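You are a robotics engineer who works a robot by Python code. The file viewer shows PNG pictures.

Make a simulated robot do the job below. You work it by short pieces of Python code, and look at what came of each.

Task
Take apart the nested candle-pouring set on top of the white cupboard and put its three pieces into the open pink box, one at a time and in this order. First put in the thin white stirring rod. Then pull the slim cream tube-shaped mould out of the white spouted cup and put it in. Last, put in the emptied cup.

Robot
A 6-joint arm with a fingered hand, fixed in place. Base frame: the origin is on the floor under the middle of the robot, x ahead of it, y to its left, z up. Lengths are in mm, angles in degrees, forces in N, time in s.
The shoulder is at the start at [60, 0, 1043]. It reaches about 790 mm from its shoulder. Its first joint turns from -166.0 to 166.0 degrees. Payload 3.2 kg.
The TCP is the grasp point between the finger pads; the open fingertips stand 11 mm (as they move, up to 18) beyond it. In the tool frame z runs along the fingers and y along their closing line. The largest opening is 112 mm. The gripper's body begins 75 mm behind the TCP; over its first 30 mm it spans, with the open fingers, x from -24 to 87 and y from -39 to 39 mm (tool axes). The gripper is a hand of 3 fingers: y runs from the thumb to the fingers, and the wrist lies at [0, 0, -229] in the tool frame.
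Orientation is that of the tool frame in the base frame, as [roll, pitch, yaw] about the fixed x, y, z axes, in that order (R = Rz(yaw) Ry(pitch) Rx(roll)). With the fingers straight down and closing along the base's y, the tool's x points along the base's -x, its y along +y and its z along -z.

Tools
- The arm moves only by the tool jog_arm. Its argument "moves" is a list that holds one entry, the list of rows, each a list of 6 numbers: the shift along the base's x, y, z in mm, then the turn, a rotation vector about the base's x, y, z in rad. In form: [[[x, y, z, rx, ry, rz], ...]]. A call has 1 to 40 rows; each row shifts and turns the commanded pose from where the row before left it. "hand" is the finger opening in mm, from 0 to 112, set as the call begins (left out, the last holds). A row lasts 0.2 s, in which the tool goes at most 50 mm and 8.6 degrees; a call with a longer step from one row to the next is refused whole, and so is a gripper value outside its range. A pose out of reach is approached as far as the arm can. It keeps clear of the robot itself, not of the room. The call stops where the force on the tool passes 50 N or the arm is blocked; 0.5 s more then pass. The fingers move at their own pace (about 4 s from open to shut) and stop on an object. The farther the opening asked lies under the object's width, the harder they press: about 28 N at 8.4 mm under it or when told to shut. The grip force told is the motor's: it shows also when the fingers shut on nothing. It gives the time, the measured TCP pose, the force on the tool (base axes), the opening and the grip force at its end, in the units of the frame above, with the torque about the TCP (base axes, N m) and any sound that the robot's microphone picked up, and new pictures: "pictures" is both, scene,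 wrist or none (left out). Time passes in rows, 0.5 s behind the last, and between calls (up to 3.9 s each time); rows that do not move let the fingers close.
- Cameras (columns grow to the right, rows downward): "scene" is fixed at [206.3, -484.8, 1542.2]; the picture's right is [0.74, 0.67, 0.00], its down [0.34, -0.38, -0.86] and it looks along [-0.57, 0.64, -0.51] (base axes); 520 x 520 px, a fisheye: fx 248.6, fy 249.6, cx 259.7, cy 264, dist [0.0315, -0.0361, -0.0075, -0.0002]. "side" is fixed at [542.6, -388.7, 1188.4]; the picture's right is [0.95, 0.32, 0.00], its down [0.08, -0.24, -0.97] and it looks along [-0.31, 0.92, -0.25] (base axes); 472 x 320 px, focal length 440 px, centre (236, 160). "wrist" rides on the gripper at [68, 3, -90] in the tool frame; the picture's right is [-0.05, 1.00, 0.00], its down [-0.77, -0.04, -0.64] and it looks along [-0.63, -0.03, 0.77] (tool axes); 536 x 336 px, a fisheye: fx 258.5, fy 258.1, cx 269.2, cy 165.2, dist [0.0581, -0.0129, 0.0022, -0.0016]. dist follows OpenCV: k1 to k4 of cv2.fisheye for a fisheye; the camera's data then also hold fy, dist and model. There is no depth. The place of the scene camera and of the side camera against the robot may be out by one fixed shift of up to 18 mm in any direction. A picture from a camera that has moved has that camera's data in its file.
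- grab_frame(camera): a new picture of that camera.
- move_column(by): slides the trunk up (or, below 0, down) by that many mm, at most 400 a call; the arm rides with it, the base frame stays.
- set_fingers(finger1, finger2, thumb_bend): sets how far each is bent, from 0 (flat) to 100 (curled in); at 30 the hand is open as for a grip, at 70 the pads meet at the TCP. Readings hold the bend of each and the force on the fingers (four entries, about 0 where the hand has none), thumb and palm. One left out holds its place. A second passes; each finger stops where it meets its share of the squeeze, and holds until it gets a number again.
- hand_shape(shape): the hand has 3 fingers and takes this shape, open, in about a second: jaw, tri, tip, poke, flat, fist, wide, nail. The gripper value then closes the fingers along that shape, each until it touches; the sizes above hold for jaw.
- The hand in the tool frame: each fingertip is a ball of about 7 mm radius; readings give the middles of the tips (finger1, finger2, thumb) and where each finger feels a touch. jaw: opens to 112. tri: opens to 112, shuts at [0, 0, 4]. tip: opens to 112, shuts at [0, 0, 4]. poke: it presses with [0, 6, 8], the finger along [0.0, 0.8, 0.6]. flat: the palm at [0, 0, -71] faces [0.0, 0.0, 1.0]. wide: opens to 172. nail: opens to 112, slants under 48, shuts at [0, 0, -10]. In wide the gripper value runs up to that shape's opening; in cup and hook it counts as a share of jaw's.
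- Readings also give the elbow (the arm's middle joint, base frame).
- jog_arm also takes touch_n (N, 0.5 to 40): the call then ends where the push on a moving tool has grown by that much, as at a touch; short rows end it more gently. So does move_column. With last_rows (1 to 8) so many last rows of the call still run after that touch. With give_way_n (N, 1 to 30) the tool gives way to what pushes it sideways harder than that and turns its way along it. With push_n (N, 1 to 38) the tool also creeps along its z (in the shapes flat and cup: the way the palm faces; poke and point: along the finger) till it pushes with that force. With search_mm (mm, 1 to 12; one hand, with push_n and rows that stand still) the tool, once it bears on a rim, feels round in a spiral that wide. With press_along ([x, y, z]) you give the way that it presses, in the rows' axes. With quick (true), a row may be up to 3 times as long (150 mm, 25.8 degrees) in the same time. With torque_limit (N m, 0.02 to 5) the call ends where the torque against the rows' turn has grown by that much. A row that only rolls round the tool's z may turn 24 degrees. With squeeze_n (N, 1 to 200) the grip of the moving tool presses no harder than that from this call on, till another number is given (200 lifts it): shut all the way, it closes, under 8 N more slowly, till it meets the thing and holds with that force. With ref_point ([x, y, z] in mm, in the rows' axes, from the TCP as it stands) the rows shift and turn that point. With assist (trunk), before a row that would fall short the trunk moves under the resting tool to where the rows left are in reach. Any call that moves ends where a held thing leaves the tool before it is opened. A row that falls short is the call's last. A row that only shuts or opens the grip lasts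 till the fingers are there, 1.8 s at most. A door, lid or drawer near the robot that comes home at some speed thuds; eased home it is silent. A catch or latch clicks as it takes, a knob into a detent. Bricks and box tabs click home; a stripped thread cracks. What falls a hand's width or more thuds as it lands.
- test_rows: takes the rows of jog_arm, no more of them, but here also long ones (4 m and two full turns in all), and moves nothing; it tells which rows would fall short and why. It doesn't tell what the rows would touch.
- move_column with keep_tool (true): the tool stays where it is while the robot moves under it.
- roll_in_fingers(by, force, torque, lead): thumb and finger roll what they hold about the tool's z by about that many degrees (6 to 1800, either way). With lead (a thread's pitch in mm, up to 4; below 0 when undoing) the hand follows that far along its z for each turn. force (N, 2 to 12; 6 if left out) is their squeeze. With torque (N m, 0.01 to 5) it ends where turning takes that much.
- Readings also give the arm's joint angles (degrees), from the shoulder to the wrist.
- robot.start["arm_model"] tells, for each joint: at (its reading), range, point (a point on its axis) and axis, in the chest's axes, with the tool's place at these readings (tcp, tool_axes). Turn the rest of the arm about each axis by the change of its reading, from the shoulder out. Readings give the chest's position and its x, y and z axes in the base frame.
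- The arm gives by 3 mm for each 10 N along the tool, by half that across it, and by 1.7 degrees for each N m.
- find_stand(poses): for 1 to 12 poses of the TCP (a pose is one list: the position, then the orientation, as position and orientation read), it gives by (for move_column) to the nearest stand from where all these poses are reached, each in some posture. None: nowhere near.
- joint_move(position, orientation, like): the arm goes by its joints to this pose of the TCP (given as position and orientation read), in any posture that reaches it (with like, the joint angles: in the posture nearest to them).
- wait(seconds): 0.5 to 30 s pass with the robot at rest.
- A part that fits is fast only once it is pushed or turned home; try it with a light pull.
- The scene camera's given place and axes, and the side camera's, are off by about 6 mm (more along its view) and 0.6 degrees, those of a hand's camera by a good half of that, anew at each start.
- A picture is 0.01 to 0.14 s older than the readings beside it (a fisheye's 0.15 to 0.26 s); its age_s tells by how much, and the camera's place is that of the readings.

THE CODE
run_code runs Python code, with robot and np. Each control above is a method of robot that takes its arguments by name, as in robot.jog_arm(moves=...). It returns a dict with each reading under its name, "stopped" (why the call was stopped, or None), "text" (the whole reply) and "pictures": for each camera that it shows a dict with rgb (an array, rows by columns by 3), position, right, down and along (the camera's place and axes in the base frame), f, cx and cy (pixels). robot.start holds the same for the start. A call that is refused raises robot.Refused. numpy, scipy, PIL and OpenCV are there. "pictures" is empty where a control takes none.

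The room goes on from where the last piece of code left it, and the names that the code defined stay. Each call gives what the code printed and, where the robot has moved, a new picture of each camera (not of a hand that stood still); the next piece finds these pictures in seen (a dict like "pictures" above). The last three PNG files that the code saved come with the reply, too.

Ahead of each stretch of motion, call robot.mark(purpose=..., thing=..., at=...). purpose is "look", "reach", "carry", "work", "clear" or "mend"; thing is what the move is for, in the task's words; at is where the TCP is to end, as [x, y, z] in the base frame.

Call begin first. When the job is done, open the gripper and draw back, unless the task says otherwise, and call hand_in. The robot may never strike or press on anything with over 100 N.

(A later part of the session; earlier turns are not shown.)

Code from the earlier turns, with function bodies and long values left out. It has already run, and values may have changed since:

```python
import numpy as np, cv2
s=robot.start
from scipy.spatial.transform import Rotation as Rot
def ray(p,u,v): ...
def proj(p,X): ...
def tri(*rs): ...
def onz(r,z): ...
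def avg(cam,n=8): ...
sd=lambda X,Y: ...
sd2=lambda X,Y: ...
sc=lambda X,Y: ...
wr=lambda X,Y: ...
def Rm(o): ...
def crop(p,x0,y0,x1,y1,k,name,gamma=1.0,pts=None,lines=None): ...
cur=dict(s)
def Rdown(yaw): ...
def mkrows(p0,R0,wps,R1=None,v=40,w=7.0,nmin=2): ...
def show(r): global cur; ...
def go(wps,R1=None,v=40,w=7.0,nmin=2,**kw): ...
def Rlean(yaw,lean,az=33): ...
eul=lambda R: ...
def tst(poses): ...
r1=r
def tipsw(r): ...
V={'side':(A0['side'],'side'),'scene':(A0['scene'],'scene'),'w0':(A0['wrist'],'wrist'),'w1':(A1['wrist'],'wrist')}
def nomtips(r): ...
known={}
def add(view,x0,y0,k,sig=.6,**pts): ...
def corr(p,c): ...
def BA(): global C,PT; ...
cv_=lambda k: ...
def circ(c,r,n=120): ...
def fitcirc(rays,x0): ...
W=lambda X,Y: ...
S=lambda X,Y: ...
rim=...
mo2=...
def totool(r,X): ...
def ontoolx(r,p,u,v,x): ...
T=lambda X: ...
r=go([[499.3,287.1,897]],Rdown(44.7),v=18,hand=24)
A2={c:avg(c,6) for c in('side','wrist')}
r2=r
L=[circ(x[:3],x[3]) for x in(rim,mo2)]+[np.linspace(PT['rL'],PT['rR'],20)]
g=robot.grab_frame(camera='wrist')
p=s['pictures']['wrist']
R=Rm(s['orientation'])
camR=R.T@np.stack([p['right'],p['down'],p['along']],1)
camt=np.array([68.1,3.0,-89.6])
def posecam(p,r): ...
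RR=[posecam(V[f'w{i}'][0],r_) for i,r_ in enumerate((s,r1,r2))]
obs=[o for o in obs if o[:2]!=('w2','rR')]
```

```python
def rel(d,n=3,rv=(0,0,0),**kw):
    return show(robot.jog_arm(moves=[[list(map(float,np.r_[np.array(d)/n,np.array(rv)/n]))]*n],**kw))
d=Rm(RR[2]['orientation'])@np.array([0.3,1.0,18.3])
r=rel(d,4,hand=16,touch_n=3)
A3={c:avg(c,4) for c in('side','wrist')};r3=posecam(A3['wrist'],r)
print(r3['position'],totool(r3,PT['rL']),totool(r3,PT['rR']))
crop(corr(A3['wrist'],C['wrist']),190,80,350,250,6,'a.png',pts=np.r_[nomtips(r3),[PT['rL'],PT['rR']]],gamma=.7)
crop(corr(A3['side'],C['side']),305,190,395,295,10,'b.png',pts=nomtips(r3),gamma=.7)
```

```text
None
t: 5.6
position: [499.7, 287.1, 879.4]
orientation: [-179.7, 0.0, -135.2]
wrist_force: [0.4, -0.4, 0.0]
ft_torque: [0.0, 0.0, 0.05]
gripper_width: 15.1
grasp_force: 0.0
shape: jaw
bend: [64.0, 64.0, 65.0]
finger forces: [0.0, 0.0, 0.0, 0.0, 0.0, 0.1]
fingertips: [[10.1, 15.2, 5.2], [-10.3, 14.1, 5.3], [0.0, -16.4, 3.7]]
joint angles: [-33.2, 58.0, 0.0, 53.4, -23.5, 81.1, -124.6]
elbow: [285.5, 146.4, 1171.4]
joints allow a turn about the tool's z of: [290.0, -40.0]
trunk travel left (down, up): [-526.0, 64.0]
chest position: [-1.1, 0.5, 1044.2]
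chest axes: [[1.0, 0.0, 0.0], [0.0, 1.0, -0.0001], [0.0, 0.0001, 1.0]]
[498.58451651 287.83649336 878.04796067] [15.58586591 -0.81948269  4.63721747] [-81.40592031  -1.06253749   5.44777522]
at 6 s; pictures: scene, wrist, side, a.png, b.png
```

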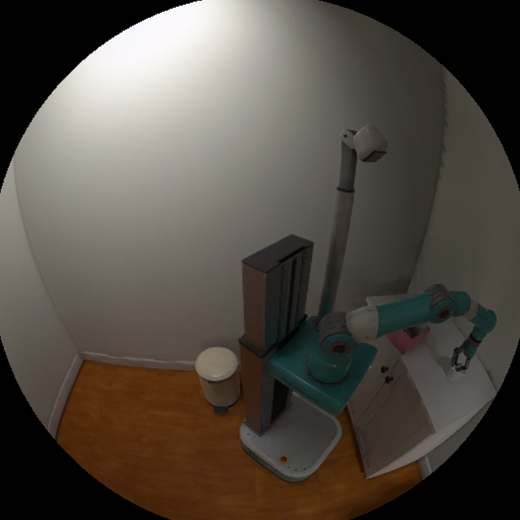

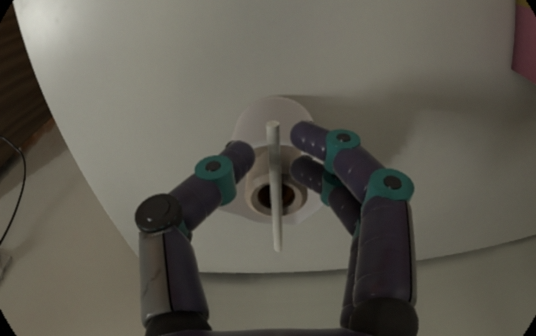

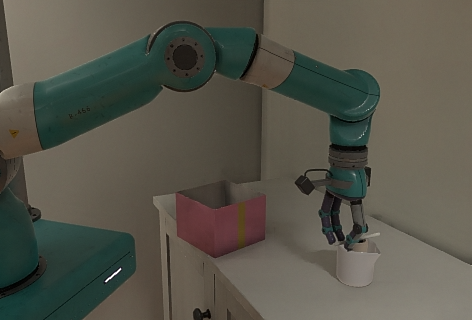

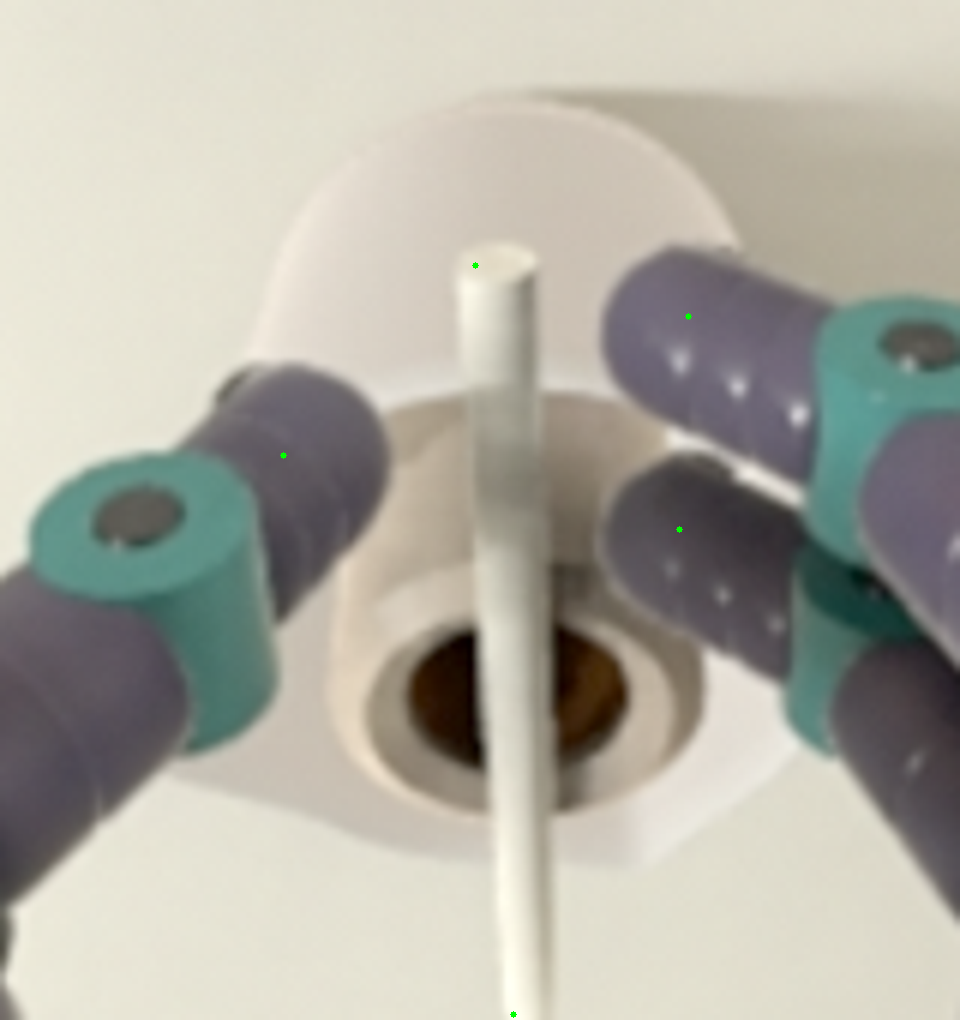

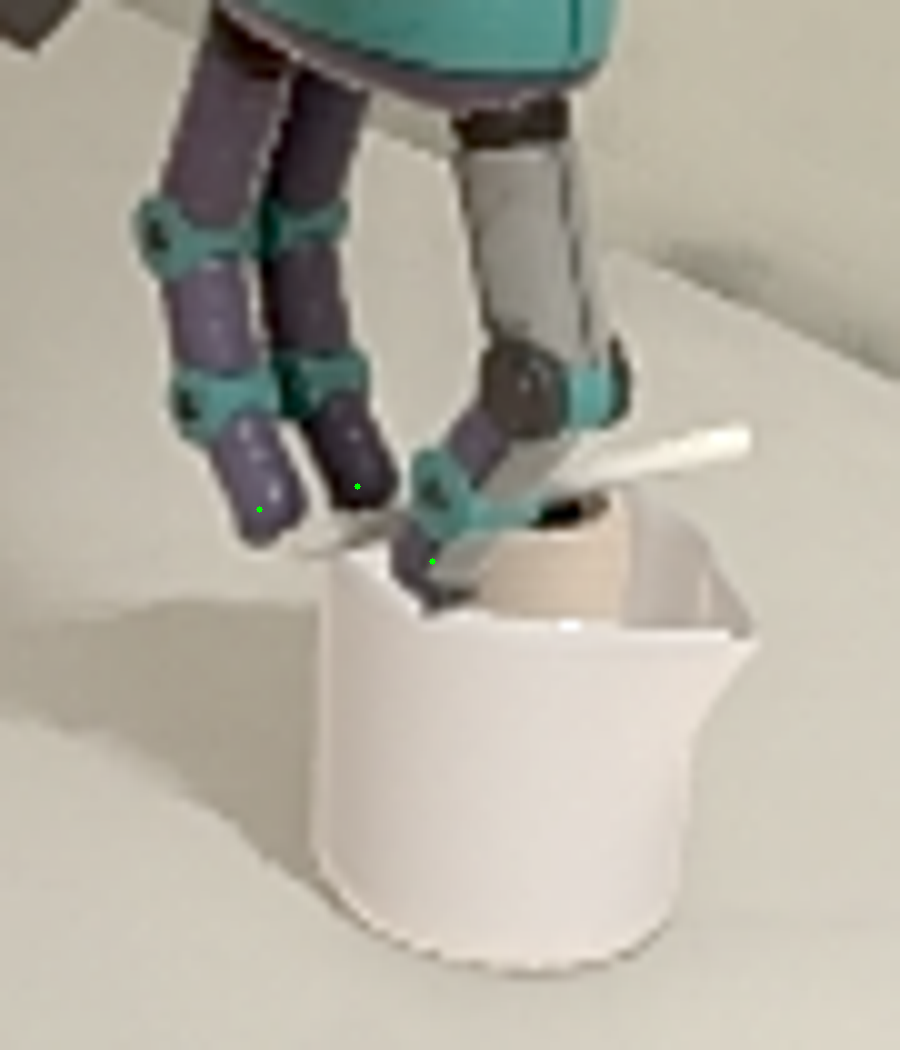

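```python
r=rel([0,0,0],3,hand=0,squeeze_n=5)
def look(n=3,wc=(190,80,350,270,5),sc_=(305,190,395,295,9)):
    global LK
    LK={c:corr(avg(c,n),C[c]) for c in('side','wrist')}
    crop(LK['wrist'],*wc,'a.png',gamma=.7);crop(LK['side'],*sc_,'b.png',gamma=.7)
look()
```

```text
None
t: 7.0
position: [499.8, 287.1, 879.2]
orientation: [-179.7, 0.0, -135.2]
wrist_force: [0.6, 0.0, -0.5]
mean force: [-0.01, 0.1, 0.06]
ft_torque: [0.03, 0.01, -0.01]
gripper_width: 0.7
grasp_force: 5.0
shape: jaw
bend: [69.0, 69.0, 70.0]
finger forces: [2.6, 2.8, 0.1, 0.0, 5.5, 0.0]
fingertips: [[9.4, 8.4, 4.9], [-10.0, 8.1, 4.8], [-0.5, -8.1, 4.1]]
touch: [[9.8, 3.5, 5.2], [-9.9, 3.1, 5.0], [0.1, -3.4, 4.8]]
joint angles: [-33.2, 58.0, 0.0, 53.4, -23.5, 81.1, -124.6]
elbow: [285.5, 146.4, 1171.4]
joints allow a turn about the tool's z of: [290.0, -40.0]
trunk travel left (down, up): [-526.0, 64.0]
chest position: [-1.1, 0.5, 1044.2]
chest axes: [[1.0, 0.0, 0.0], [0.0, 1.0, -0.0001], [0.0, 0.0001, 1.0]]
at 7 s; pictures: scene, wrist, side, a.png, b.png
```

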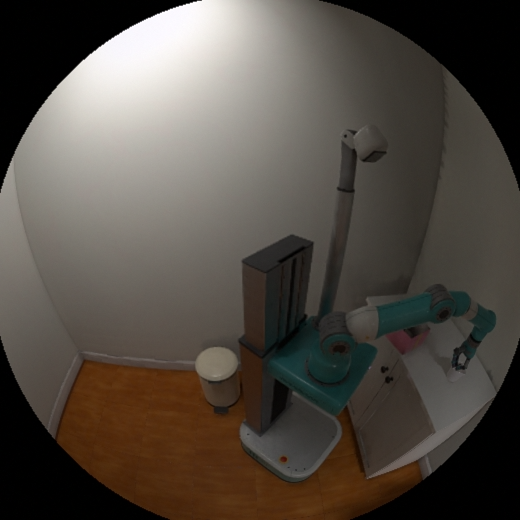

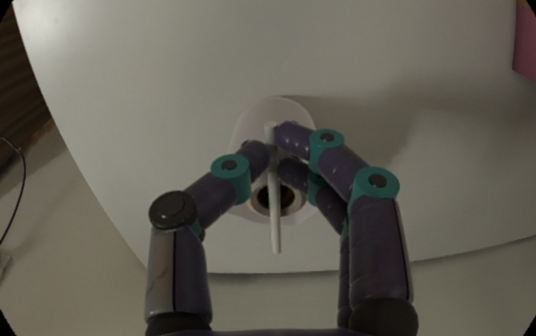

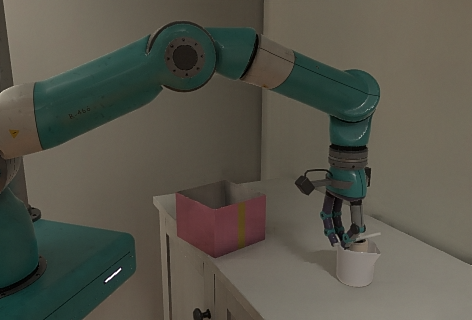

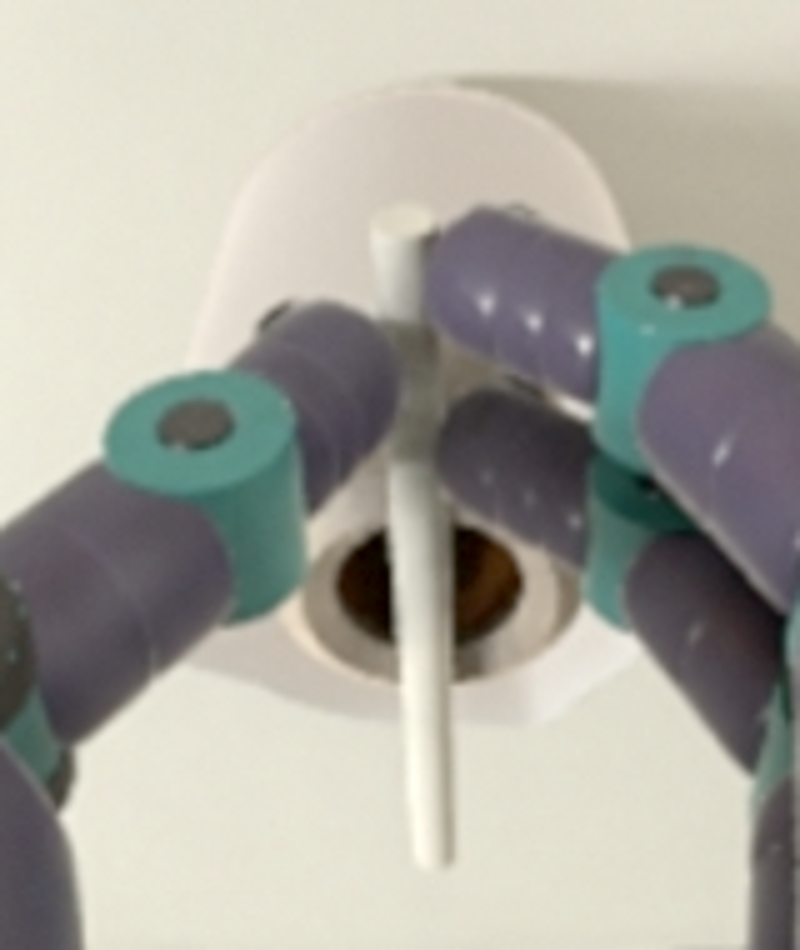

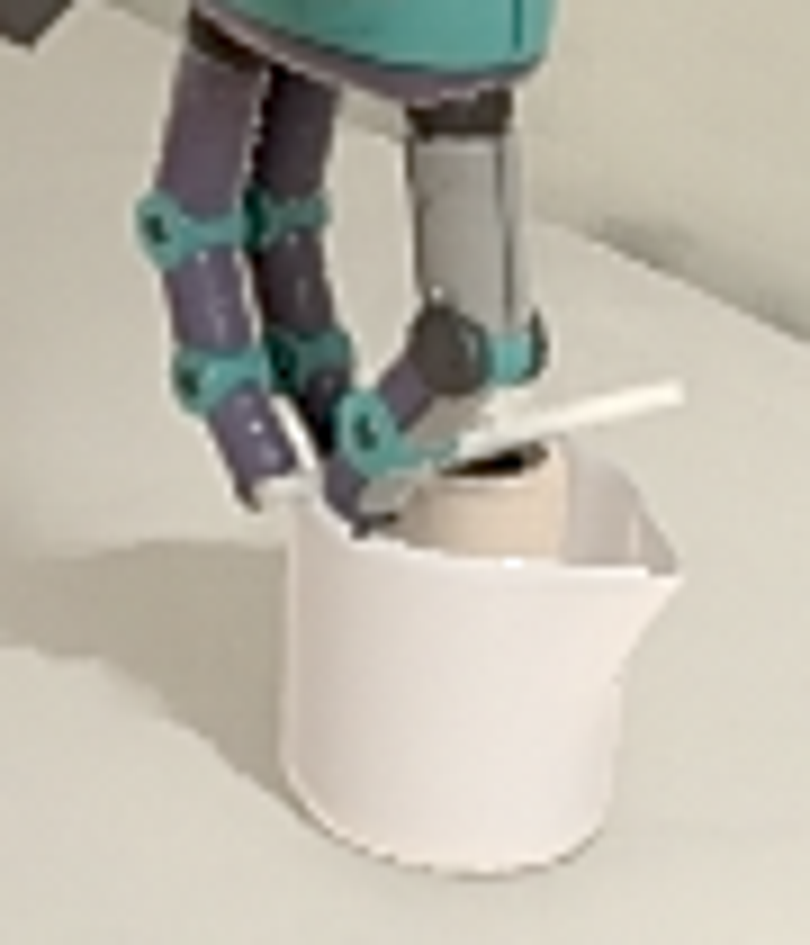

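```python
rg=posecam(A3['wrist'],cur)
for q,x in[((327,137),19.5),((378,180),20.5),((228.6,165),11),((172,203),12.5),((386,303),20.5),((178,318),12.5)]: print(ontoolx(rg,LK['wrist'],*q,x))
for q,x in[((352,138),19.5),((400,183),20.5),((204.6,167),11),((150,209),12.5)]: print('24',ontoolx(RR[2],cv_('w2'),*q,x))
cs=np.array([PT[k] for k in('bN','bR','bF','bL')]);print(cs.mean(0),[np.linalg.norm(cs[i]-cs[i-1]).round(1) for i in range(4)],[np.degrees(np.arctan2(*(cs[i]-cs[i-1])[1::-1])).round(1) for i in range(4)])
```

```text
[ 19.5  20.6 -12.8]
[ 20.5  31.5 -38.1]
[ 11.  -16.3 -16.4]
[ 12.5 -32.5 -37. ]
[ 20.5  22.7 -74.4]
[ 12.5 -21.8 -73.8]
24 [ 19.5  29.8 -14.1]
24 [ 20.5  38.1 -40.1]
24 [ 11.  -25.5 -17.3]
24 [ 12.5 -39.7 -39.9]
[249.04728368 386.93526851 898.19685949] [np.float64(123.9), np.float64(126.8), np.float64(130.9), np.float64(133.9)] [np.float64(-28.8), np.float64(59.3), np.float64(148.1), np.float64(-117.6)]
at 7 s; pictures: none, as the robot has not moved
```

```python
from scipy.optimize import minimize
def handpts(op):
    I=lambda v:np.interp(op,[1,24,60,80,112],v)
    f=[(20,-82,10),(I([31.5,38,45.6,47.5,45.8]),I([-38,-40,-43.6,-45,-43]),9),(I([20.6,30,43.7,49,55.6]),I([-13,-14,-16,-17,-17.5]),8.5),(op/2+7,4.3,7.5)]
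    t=[(-20,-82,10),(-I([32.5,39.7,46.8,48.5,45.3]),I([-37,-40,-44,-45,-43]),10),(-I([16.3,25.5,39,46,56.6]),-17.5,9.5),(-op/2-8,3.6,8.5)]
    P_=[]
    for ch,xs in((f,(-13,13)),(t,(-5,5))):
        ch=np.array(ch)
        for i in range(3):
            for a in np.linspace(0,1,6):
                y,z,r_=ch[i]*(1-a)+ch[i+1]*a
                for x in xs:P_.append((x*(1 if i<2 else 1-a*(3/13 if abs(x)>6 else 1)),y,z,r_))
    for z in np.arange(-80,-140,-4):
        for x in(-17,0,17):
            for y in(-32,0,32):P_.append((x,y,z,7))
    for y in(-15,3,21):
        for x,z in((72,-89),(66,-95),(60,-101),(80,-98),(88,-107),(45,-100),(33,-100)):P_.append((x,y,z,4))
        for z in(-92,-105,-120):P_.append((-42,y,z,4))
    return np.array(P_)
HW=61;ZF=804;ZR=898.5
def clearance(P_,r_):
    m=np.maximum(np.abs(P_[:,0]),np.abs(P_[:,1]));dh=np.abs(m-(HW+1))-1
    d=np.where(P_[:,2]<ZR,HW-m,np.hypot(np.maximum(dh,0),P_[:,2]-ZR))
    return d-r_
def Rb(yaw,pitch,roll): return Rdown(yaw)@Rot.from_euler('YX',[pitch,roll],degrees=True).as_matrix()
rodp=np.array([[x,0,5] for x in np.linspace(15,-82,30)])
H=handpts(14)
def ev(x,pitch):
    R=Rb(x[2],pitch,x[3]);q=rodp@R.T;p=np.array([x[0],x[1],ZF+3.5-q[:,2].min()]);q=q+p
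    h=H[:,:3]@R.T+p
    return p,q,clearance(h,H[:,3]),clearance(q,2.7),(h[:,2]-H[:,3]).min()-ZF
print(Rb(0,-6,0)[:,2])
for pitch in(4,6,8):
  for sg in(1,-1):
    def cons(x):
        p,q,ch,cr,fl=ev(x,pitch)
        return np.r_[ch-7,cr-5,np.linalg.norm(q[:,:2]-[22,-2*sg],axis=1).min()-32-x[4],np.linalg.norm(q[:,:2]-[-37,-6*sg],axis=1).min()-20.5-x[4]]
    so=minimize(lambda x:-x[4],[-30,20*sg,12*sg,-15*sg,0],constraints={'type':'ineq','fun':cons},method='COBYLA',options={'rhobeg':3,'maxiter':400})
    p,q,ch,cr,fl=ev(so.x,pitch)
    print(pitch,sg,so.x.round(1),p.round(1),q[0].round(0),q[-1].round(0),ch.min().round(1),cr.min().round(1),round(fl,1),Rb(so.x[2],pitch,so.x[3])[:,2].round(2))
```

```text
[ 1.04528463e-01  1.08992761e-16 -9.94521895e-01]
4 1 [-29.7  23.9  15.1 -23.2   8.4] [-29.7  23.9 817.8] [-45.  22. 814.] [ 48.  47. 808.] 7.0 9.8 -3.9 [-0.16  0.36 -0.92]
4 -1 [-30.9 -22.  -15.3  20.8   6.7] [-30.9 -22.  817.9] [-46. -20. 814.] [ 47. -45. 808.] 7.0 11.1 -3.3 [-0.16 -0.32 -0.93]
6 1 [-30.7  24.2  15.1 -24.5   9.1] [-30.7  24.2 820.6] [-46.  22. 818.] [ 47.  47. 808.] 7.0 11.0 -1.4 [-0.2   0.38 -0.9 ]
6 -1 [-38.  -25.1 -18.2  25.3  11.5] [-38.  -25.1 820.6] [-53. -22. 818.] [ 38. -52. 808.] 7.0 5.0 -1.8 [-0.22 -0.38 -0.9 ]
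8 1 [-31.7  24.4  15.1 -25.7   9.7] [-31.7  24.4 823.4] [-47.  23. 821.] [ 46.  48. 808.] 7.0 10.8 1.2 [-0.23  0.39 -0.89]
8 -1 [-37.8 -25.9 -15.1  26.5  12.8] [-37.8 -25.9 823.3] [-53. -24. 821.] [ 39. -49. 808.] 7.0 5.0 0.5 [-0.24 -0.4  -0.89]
at 7 s; pictures: none, as the robot has not moved
```

```python
BC=np.array([249.5,386.0]);BA_=59.5
def box(u,v,z):
    a=np.radians(BA_);return np.array([BC[0]+u*np.cos(a)-v*np.sin(a),BC[1]+u*np.sin(a)+v*np.cos(a),z])
def tobox(X):
    a=np.radians(BA_);X=np.atleast_2d(X);d=X[:,:2]-BC
    return np.c_[d@[np.cos(a),np.sin(a)],d@[-np.sin(a),np.cos(a)],X[:,2]]
Rp=Rb(BA_+15,7,-22)
rows=mkrows(cur['position'],Rm(cur['orientation']),[[499.8,287.1,930],[440,300,965],[300,345,965],box(-31,22,940)],Rp,v=30)
rows=[[0,0,4,0,0,0],[0,0,9,0,0,0]]+mkrows(np.array(cur['position'])+[0,0,13],Rm(cur['orientation']),[[497,287.5,935],[440,300,965],[290,352,965],box(-31,22,940)],Rp,v=30)
t=robot.test_rows(moves=[rows+[[0,0,-120,0,0,0]]])['text'];print(t)
if t.startswith('every'):
    robot.mark(purpose="carry",thing="thin white stirring rod",at=list(box(-31,22,822)))
    r=show(robot.jog_arm(moves=[rows]))
    A4={c:avg(c,4) for c in('side','wrist')};r4=posecam(A4['wrist'],r);V['w4']=(A4['wrist'],'wrist')
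    crop(cv_('w4'),0,0,536,336,2,'a.png',pts=[PT[k] for k in PT if k[0]=='b'],gamma=.7)
    crop(corr(A4['side'],C['side']),150,100,300,270,6,'b.png',pts=nomtips(r4),gamma=.7)
```

```text
every row is in reach
fingertips at the last pose, as now bent (base frame): [[202.0, 362.0, 819.0], [208.0, 381.0, 816.0], [219.0, 367.0, 812.0]]
None
t: 10.8
position: [213.0, 369.8, 939.2]
orientation: [157.9, -6.9, -105.7]
wrist_force: [-0.8, -0.7, 0.3]
ft_torque: [0.01, 0.02, 0.0]
gripper_width: 0.6
grasp_force: 5.1
shape: jaw
bend: [69.0, 69.0, 70.0]
finger forces: [2.7, 2.8, 0.1, 0.1, 5.5, 0.0]
fingertips: [[9.4, 8.4, 4.9], [-10.0, 8.1, 4.8], [-0.5, -8.1, 4.1]]
touch: [[9.7, 3.3, 5.8], [-9.7, 2.4, 5.1], [-1.3, -2.5, 5.3]]
joint angles: [-56.8, 36.8, 0.0, 85.3, -5.0, 86.0, -139.7]
elbow: [172.7, 172.4, 1260.1]
joints allow a turn about the tool's z of: [310.0, -30.0]
trunk travel left (down, up): [-526.0, 64.0]
chest position: [-1.2, 0.5, 1044.2]
chest axes: [[1.0, 0.0, 0.0001], [0.0, 1.0, -0.0001], [-0.0001, 0.0001, 1.0]]
at 11 s; pictures: scene, wrist, side, a.png, b.png
```

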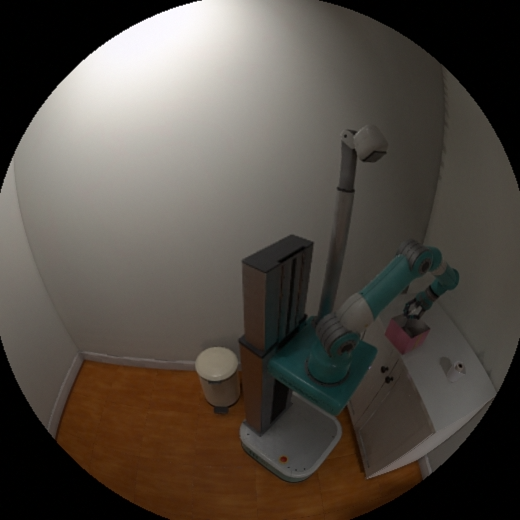

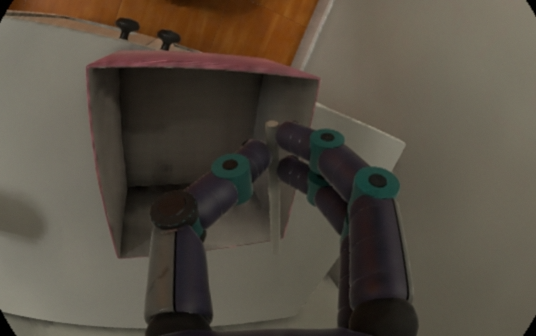

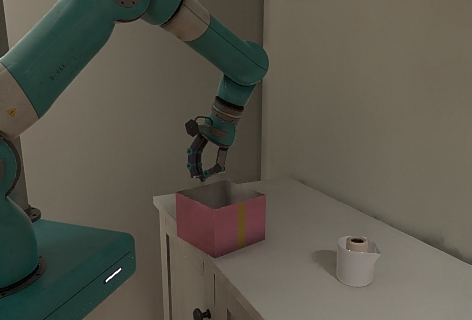

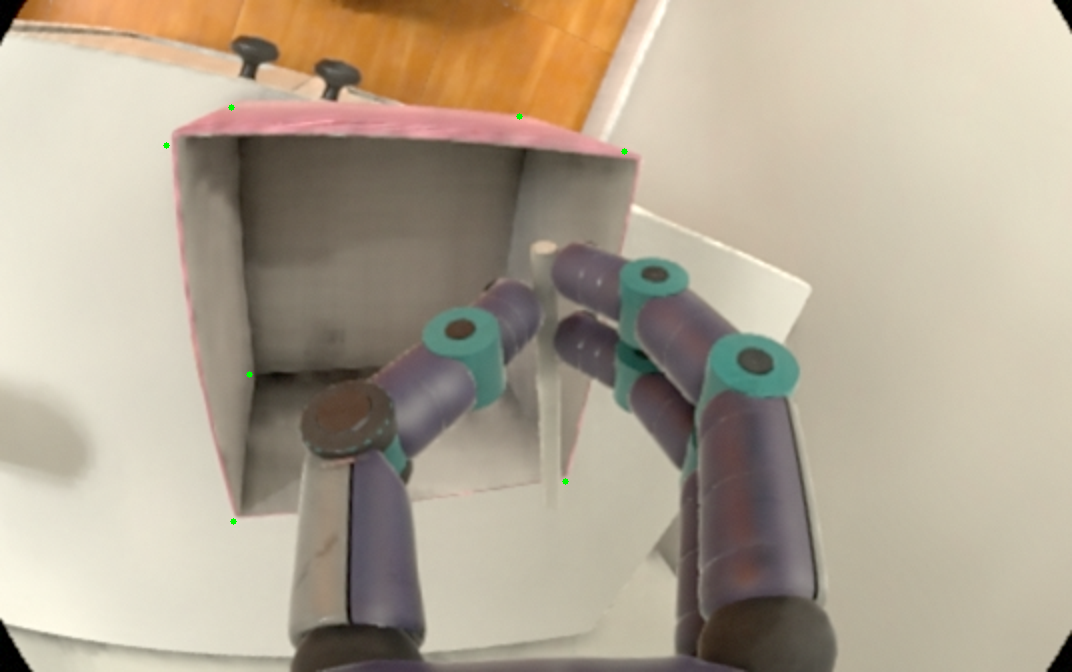

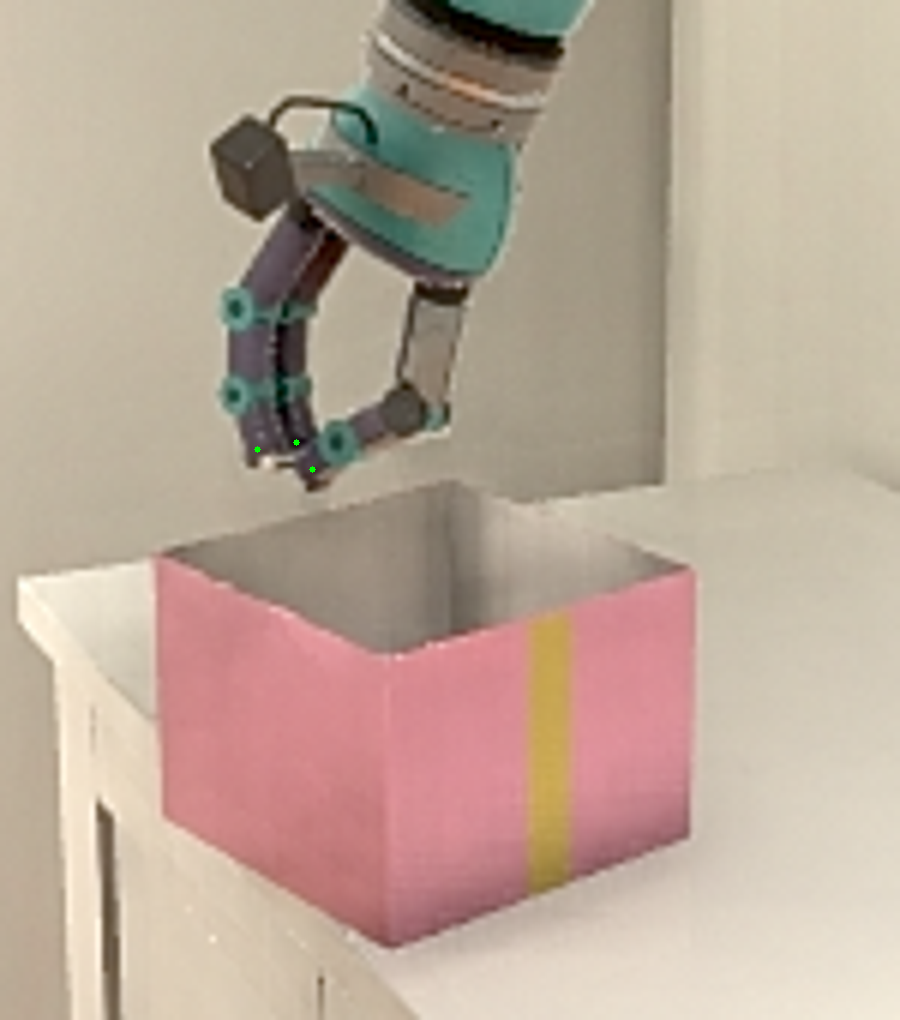

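```python
add('w4',0,0,2,sig=1.2,bN=(172,132),bL=(641,157),bR=(235,518),bF=(566,478))
add('w4',0,0,2,sig=2,bNb=(232,102),bLb=(528,118))
for j,t in enumerate(nomtips(r4)): known[f't4{j}']=t
add('side',150,100,6,sig=1,t40=(260,448),t42=(314,467))
BA()
cs=np.array([PT[k] for k in('bN','bR','bF','bL')]);print(cs.mean(0),[np.linalg.norm(cs[i]-cs[i-1]).round(1) for i in range(4)],[np.degrees(np.arctan2(*(cs[i]-cs[i-1])[1::-1])).round(1) for i in range(4)])
print(tobox(cs).round(1))
for z in(802,806,810): print(z,[tobox(onz(ray(cv_('w4'),X/2,Y/2),z)).round(1) for X,Y in[(253,374),(360,369),(243,200),(520,190)]])
print(r4['position'],r4['orientation'])
S4=corr(A4['side'],C['side'])
crop(S4,315,215,405,300,10,'a.png')
```

```text
side [  5.62   3.47 -10.01  -0.25  -0.17  -0.25]
scene [-3.42 -2.96 -7.49 -0.02 -0.12 -0.23]
wrist [-1.45 -0.62 -3.55  0.43 -0.07 -0.2 ]
bF [224.1 476.4 897.4] [1.  3.4 2.3]
bL [157.9 364.8 896.5] [1.2 1.3 1.9]
bLb [159.2 364.  800.2] [1.5 2.2 2.2]
bN [269.6 298.5 897.8] [0.6 0.8 1.2]
bNb [270.9 297.8 801.4] [1.  1.6 1.6]
bR [335.5 409.3 898.2] [0.7 1.1 1.1]
bRb [336.8 408.8 800.6] [1.2 2.3 2.2]
rL [488.3 276.3 873.2] [0.5 0.6 1.2]
rR [557.  344.5 873. ] [0.9 1.1 1.1]
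sp [561.5 285.7 865. ] [0.8 0.9 1.1]
rms 0.69182320472171
('w1', 'rR') [ 0.3 -2.2]
('side', 't12') [ 0.4 -2. ]
('w2', 'rR') [-0.2  2. ]
[246.77431373 387.25020138 897.47192133] [np.float64(129.9), np.float64(128.9), np.float64(130.0), np.float64(129.8)] [np.float64(-30.7), np.float64(59.3), np.float64(148.9), np.float64(-120.7)]
[[-65.2 -61.7 897.8]
 [ 63.7 -62.3 898.2]
 [ 65.   67.7 897.4]
 [-64.8  68.2 896.5]]
802 [array([[ 64.6, -62.1, 802. ]]), array([[ 65.3,  -7. , 802. ]]), array([[-23.6, -59. , 802. ]]), array([[-30.4,  67.9, 802. ]])]
806 [array([[ 62. , -61.5, 806. ]]), array([[ 62.7,  -7.4, 806. ]]), array([[-24.7, -58.4, 806. ]]), array([[-31.3,  66.3, 806. ]])]
810 [array([[ 59.5, -60.8, 810. ]]), array([[ 60.2,  -7.6, 810. ]]), array([[-25.6, -57.8, 810. ]]), array([[-32.1,  64.8, 810. ]])]
[211.92947377 370.66246848 938.76906849] [157.98203238443682, -6.865238744617282, -105.8049991350263]
at 11 s; pictures: a.png
```

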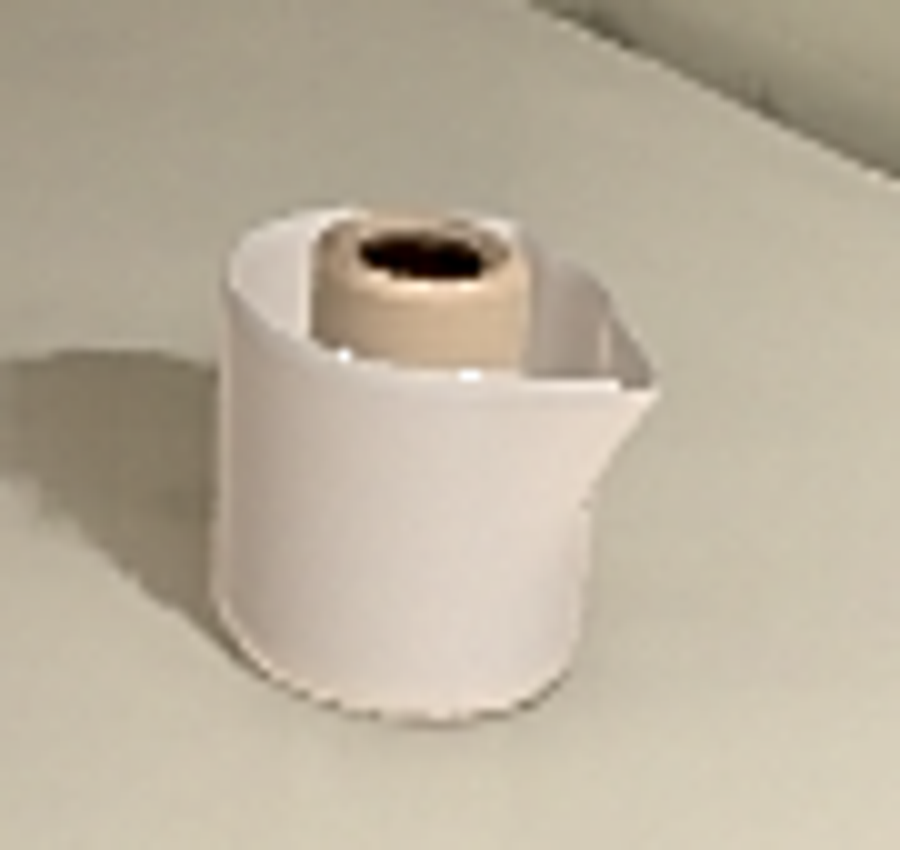

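```python
BC=np.array([246.8,387.3]);BA_=59.3;HW=63;ZF=803.5;ZR=897.5
R=Rm(r4['orientation']);p0=(np.array(cur['position'])+r4['position'])/2
tgt=box(-31,25,822.5)
def chk(p,R,op,objp=None,objr=0):
    H=handpts(op);h=tobox(H[:,:3]@R.T+p);c=clearance(h,H[:,3]);i=c.argmin()
    out=[tobox(p)[0].round(1),'hand',c.min().round(1),H[i,:3].round(0),'floor',((h[:,2]-H[:,3]).min()-ZF).round(1)]
    if objp is not None:
        q=tobox(objp@R.T+p);out+=['obj',clearance(q,objr).min().round(1),(q[:,2].min()-objr-ZF).round(1)]
    print(*out);return c.min()
ok=min(chk(np.r_[tgt[:2],z],R,1,rodp,2.7) for z in(900,880,860,840,822.5));chk(tgt,R,14)
if ok>5:
    robot.mark(purpose="carry",thing="thin white stirring rod",at=list(tgt))
    rows=mkrows(p0,R,[np.r_[tgt[:2],838]],None,v=20)
    r=show(robot.jog_arm(moves=[rows]))
    r=rel([0,0,-14],4,touch_n=2.5)
    look(3,(0,0,536,336,2),(150,130,300,270,6))
```

```text
[-31.  25. 900.] hand 12.7 [10.  8.  4.] floor 81.5 obj 12.7 79.4
[-31.  25. 880.] hand 10.0 [ 13.  21. -13.] floor 61.5 obj 12.7 59.4
[-31.  25. 860.] hand 9.7 [ 13.  21. -13.] floor 41.5 obj 12.7 39.4
[-31.  25. 840.] hand 9.7 [ 13.  21. -13.] floor 21.5 obj 12.7 19.4
[-31.   25.  822.5] hand 9.7 [ 13.  21. -13.] floor 4.0 obj 12.7 1.9
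[-31.   25.  822.5] hand 6.8 [-13.  35. -39.] floor 1.6
None
t: 12.7
position: [210.6, 373.2, 838.2]
orientation: [157.8, -7.0, -105.8]
wrist_force: [1.2, -0.6, -0.1]
ft_torque: [-0.02, -0.03, 0.01]
gripper_width: 0.6
grasp_force: 4.6
shape: jaw
bend: [69.0, 69.0, 70.0]
finger forces: [2.7, 2.8, 0.1, 0.0, 5.5, 0.0]
fingertips: [[9.4, 8.4, 4.9], [-10.0, 8.1, 4.8], [-0.5, -8.1, 4.1]]
touch: [[9.0, 3.6, 5.8], [-9.7, 3.2, 5.2], [0.2, -2.1, 5.5]]
joint angles: [-57.3, 47.9, 0.0, 89.3, 4.0, 68.4, -139.0]
elbow: [191.8, 205.6, 1215.4]
joints allow a turn about the tool's z of: [310.0, -30.0]
trunk travel left (down, up): [-526.0, 64.0]
chest position: [-1.1, 0.6, 1044.2]
chest axes: [[1.0, 0.0, 0.0], [0.0, 1.0, -0.0002], [0.0, 0.0002, 1.0]]
None
t: 13.8
position: [210.9, 373.1, 823.9]
orientation: [157.8, -6.9, -105.8]
wrist_force: [0.9, -0.2, 0.1]
ft_torque: [-0.01, 0.0, 0.0]
gripper_width: 0.6
grasp_force: 4.4
shape: jaw
bend: [69.0, 69.0, 70.0]
finger forces: [2.7, 2.8, 0.1, 0.0, 5.5, 0.0]
fingertips: [[9.4, 8.4, 4.9], [-10.0, 8.1, 4.8], [-0.5, -8.1, 4.1]]
touch: [[10.2, 3.1, 5.8], [-9.8, 3.0, 4.7], [-0.5, -1.8, 5.5]]
joint angles: [-57.2, 49.6, 0.0, 89.3, 5.0, 66.4, -139.3]
elbow: [194.4, 206.8, 1210.0]
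joints allow a turn about the tool's z of: [310.0, -30.0]
trunk travel left (down, up): [-526.0, 64.0]
chest position: [-1.1, 0.6, 1044.2]
chest axes: [[1.0, 0.0, 0.0], [0.0, 1.0, -0.0002], [0.0, 0.0002, 1.0]]
at 14 s; pictures: scene, wrist, side, a.png, b.png
```

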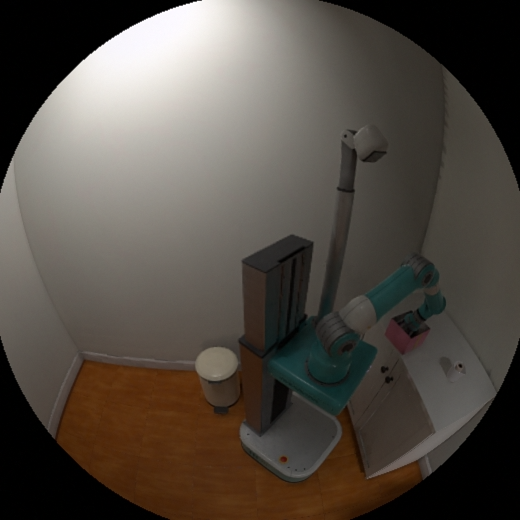

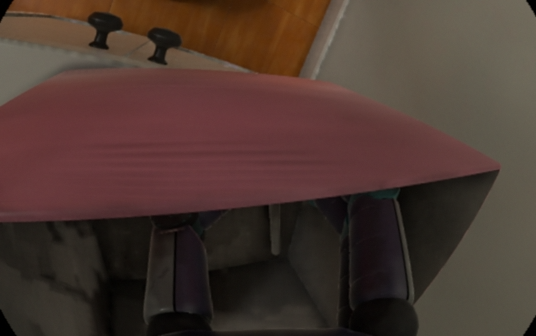

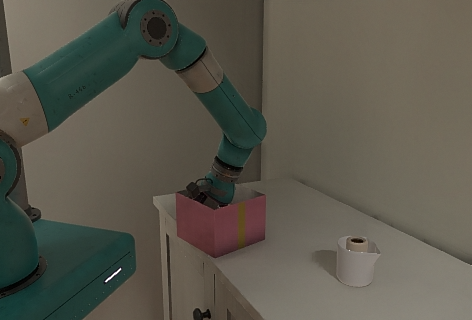

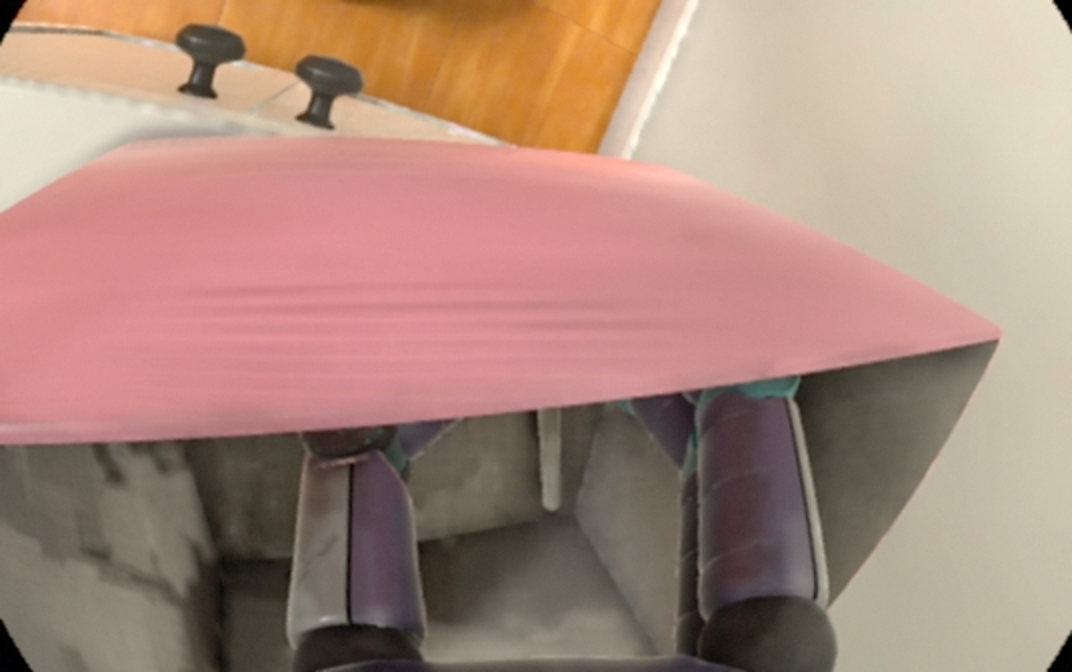

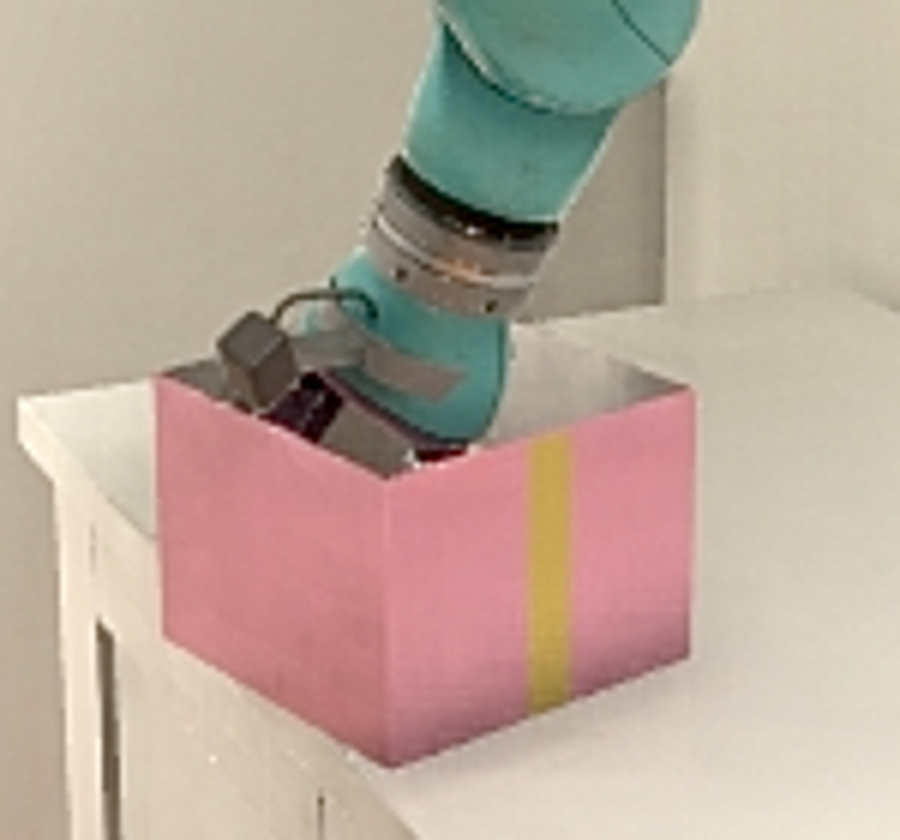

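```python
robot.mark(purpose="clear",thing="thin white stirring rod",at=list(box(-15,5,935)))
r=rel([0,0,0],2,hand=12)
if r['stopped'] is None and max(r['finger forces'])<1:
    p=np.array(cur['position'])
    r=go([box(-29,21,865),box(-15,5,935)],Rb(BA_+8,3,-14),v=22)
    look(4,(0,0,536,336,2),(150,130,300,270,6))
```

```text
None
t: 15.2
position: [210.8, 373.1, 824.1]
orientation: [157.8, -6.9, -105.8]
wrist_force: [0.8, 0.2, 0.4]
mean force: [0.0, -0.1, 0.11]
ft_torque: [0.01, -0.02, -0.03]
gripper_width: 11.3
grasp_force: 0.1
shape: jaw
bend: [66.0, 66.0, 66.0]
finger forces: [0.0, 0.0, 0.1, 0.1, 0.1, 0.1]
fingertips: [[9.5, 12.2, 4.6], [-9.8, 11.7, 3.9], [0.0, -13.9, 4.6]]
joint angles: [-57.2, 49.6, 0.0, 89.4, 5.1, 66.4, -139.3]
elbow: [194.4, 206.8, 1210.0]
joints allow a turn about the tool's z of: [310.0, -30.0]
trunk travel left (down, up): [-526.0, 64.0]
chest position: [-1.1, 0.6, 1044.2]
chest axes: [[1.0, 0.0, 0.0], [0.0, 1.0, -0.0002], [0.0, 0.0002, 1.0]]
None
t: 17.0
position: [234.4, 377.0, 934.9]
orientation: [166.1, -3.1, -112.5]
wrist_force: [0.3, 0.0, 0.3]
ft_torque: [0.02, 0.0, 0.0]
gripper_width: 11.3
grasp_force: 0.1
shape: jaw
bend: [66.0, 66.0, 66.0]
finger forces: [0.0, 0.1, 0.0, 0.0, 0.0, 0.0]
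fingertips: [[9.5, 12.2, 4.6], [-10.3, 13.3, 3.8], [0.0, -13.9, 4.6]]
joint angles: [-57.9, 34.4, 0.0, 88.2, -6.1, 75.0, -127.6]
elbow: [163.8, 165.1, 1265.4]
joints allow a turn about the tool's z of: [300.0, -40.0]
trunk travel left (down, up): [-526.0, 64.0]
chest position: [-1.2, 0.6, 1044.2]
chest axes: [[1.0, 0.0, 0.0001], [0.0, 1.0, -0.0002], [-0.0001, 0.0002, 1.0]]
at 17 s; pictures: scene, wrist, side, a.png, b.png
```

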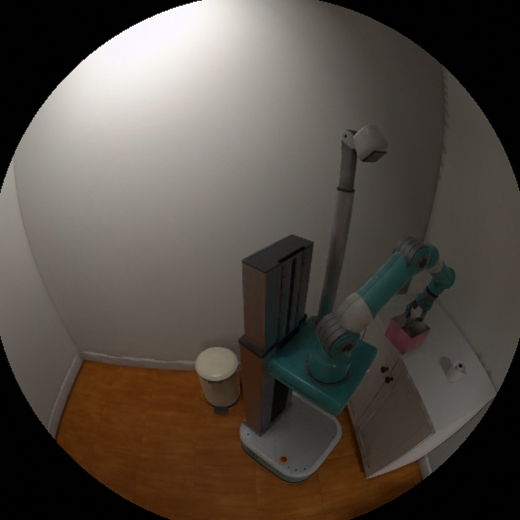

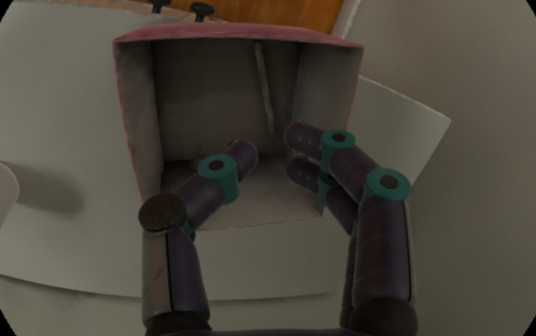

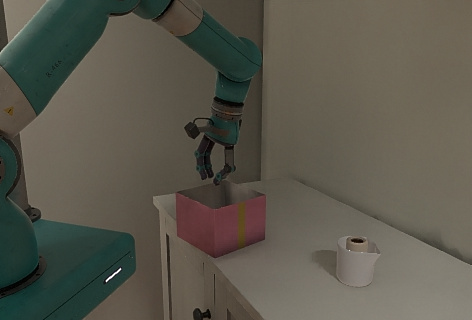

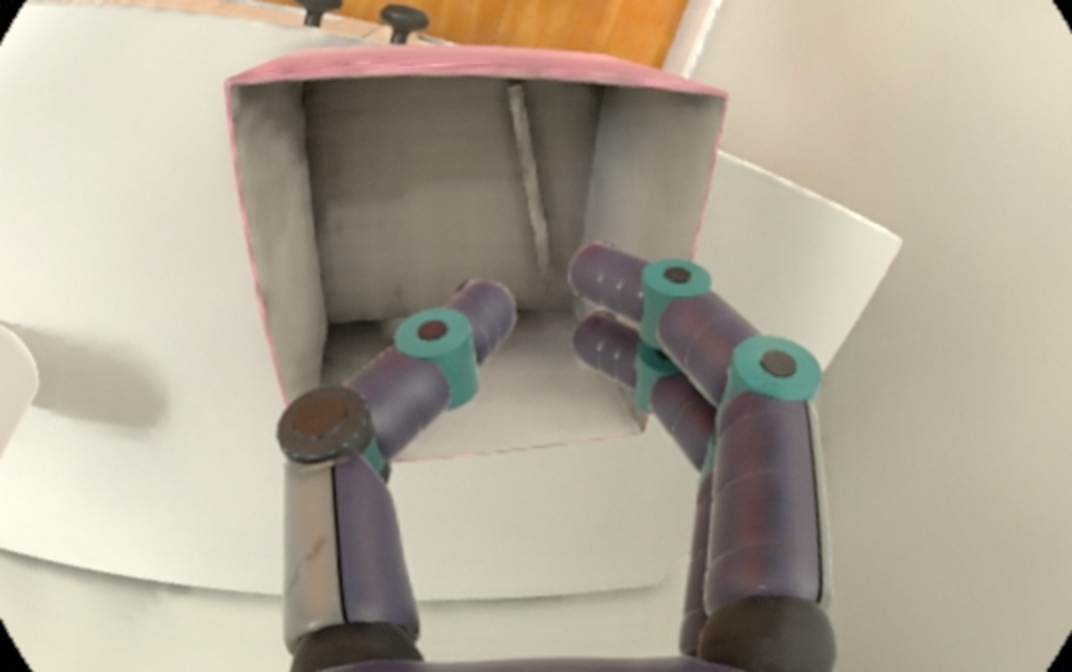

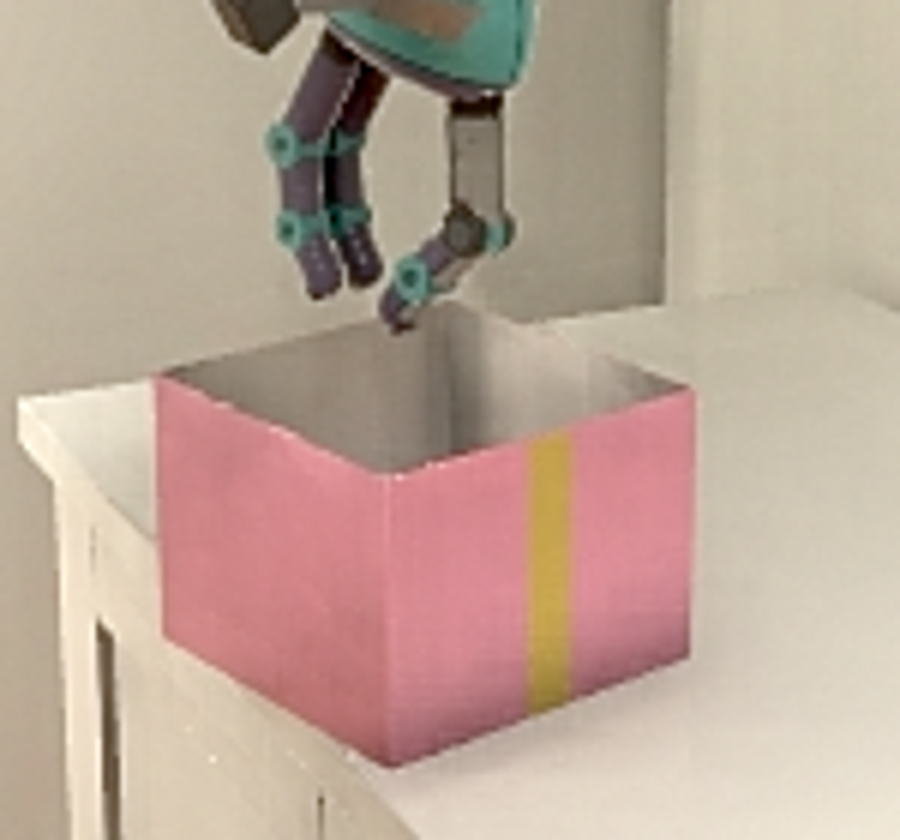

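```python
print('rod',[tobox(onz(ray(LK['wrist'],X/2,Y/2),806.3)).round(1) for X,Y in[(516,88),(545,272)]])
print('box',[tobox(onz(ray(LK['wrist'],X/2,Y/2),ZR)).round(1) for X,Y in[(226,80),(728,93),(646,432)]])
Rg=Rlean(58,4.5,40)
rows=mkrows(cur['position'],Rm(cur['orientation']),[[300,368,950],[470,318,935],[521,309.4,912],[523.2,309.4,890]],Rg,v=36)
t=robot.test_rows(moves=[rows+[[0,0,-20,0,0,0]]])['text'];print(t)
if t.startswith('every'):
    robot.mark(purpose="reach",thing="slim cream tube-shaped mould",at=[523.2,309.4,872])
    r=show(robot.jog_arm(moves=[rows],hand=36))
    A5={c:avg(c,5) for c in('side','wrist')};r5=posecam(A5['wrist'],r);V['w5']=(A5['wrist'],'wrist');print(r5['position'])
    crop(cv_('w5'),185,60,365,200,6,'a.png',pts=nomtips(r5),gamma=.9)
    crop(corr(A5['side'],C['side']),315,190,405,295,9,'b.png',pts=nomtips(r5),gamma=.7)
```

```text
rod [array([[-45.6,  23.7, 806.3]]), array([[ 43.7,  44.2, 806.3]])]
box [array([[-62.6, -65.4, 897.5]]), array([[-62.2,  65. , 897.5]]), array([[ 69. ,  66. , 897.5]])]
every row is in reach
fingertips at the last pose, as now bent (base frame): [[509.0, 307.0, 865.0], [519.0, 325.0, 867.0], [536.0, 302.0, 867.0]]
None
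t: 20.0
position: [524.2, 307.0, 890.1]
orientation: [-178.7, 4.1, -121.7]
wrist_force: [0.6, 0.7, 1.0]
ft_torque: [-0.04, 0.01, 0.06]
gripper_width: 37.2
grasp_force: 0.0
shape: jaw
bend: [57.0, 57.0, 57.0]
finger forces: [0.0, 0.0, 0.1, 0.0, 0.0, 0.0]
fingertips: [[10.0, 24.4, 4.9], [-10.1, 24.4, 3.8], [0.2, -26.1, 2.1]]
joint angles: [-33.3, 62.5, 0.0, 41.6, -24.0, 85.0, -139.8]
elbow: [290.5, 150.4, 1145.9]
joints allow a turn about the tool's z of: [310.0, -30.0]
trunk travel left (down, up): [-526.0, 64.0]
chest position: [-1.2, 0.5, 1044.2]
chest axes: [[1.0, 0.0, 0.0001], [0.0, 1.0, -0.0001], [-0.0001, 0.0001, 1.0]]
[523.3687117  307.30697173 889.8462861 ]
at 20 s; pictures: scene, wrist, side, a.png, b.png
```

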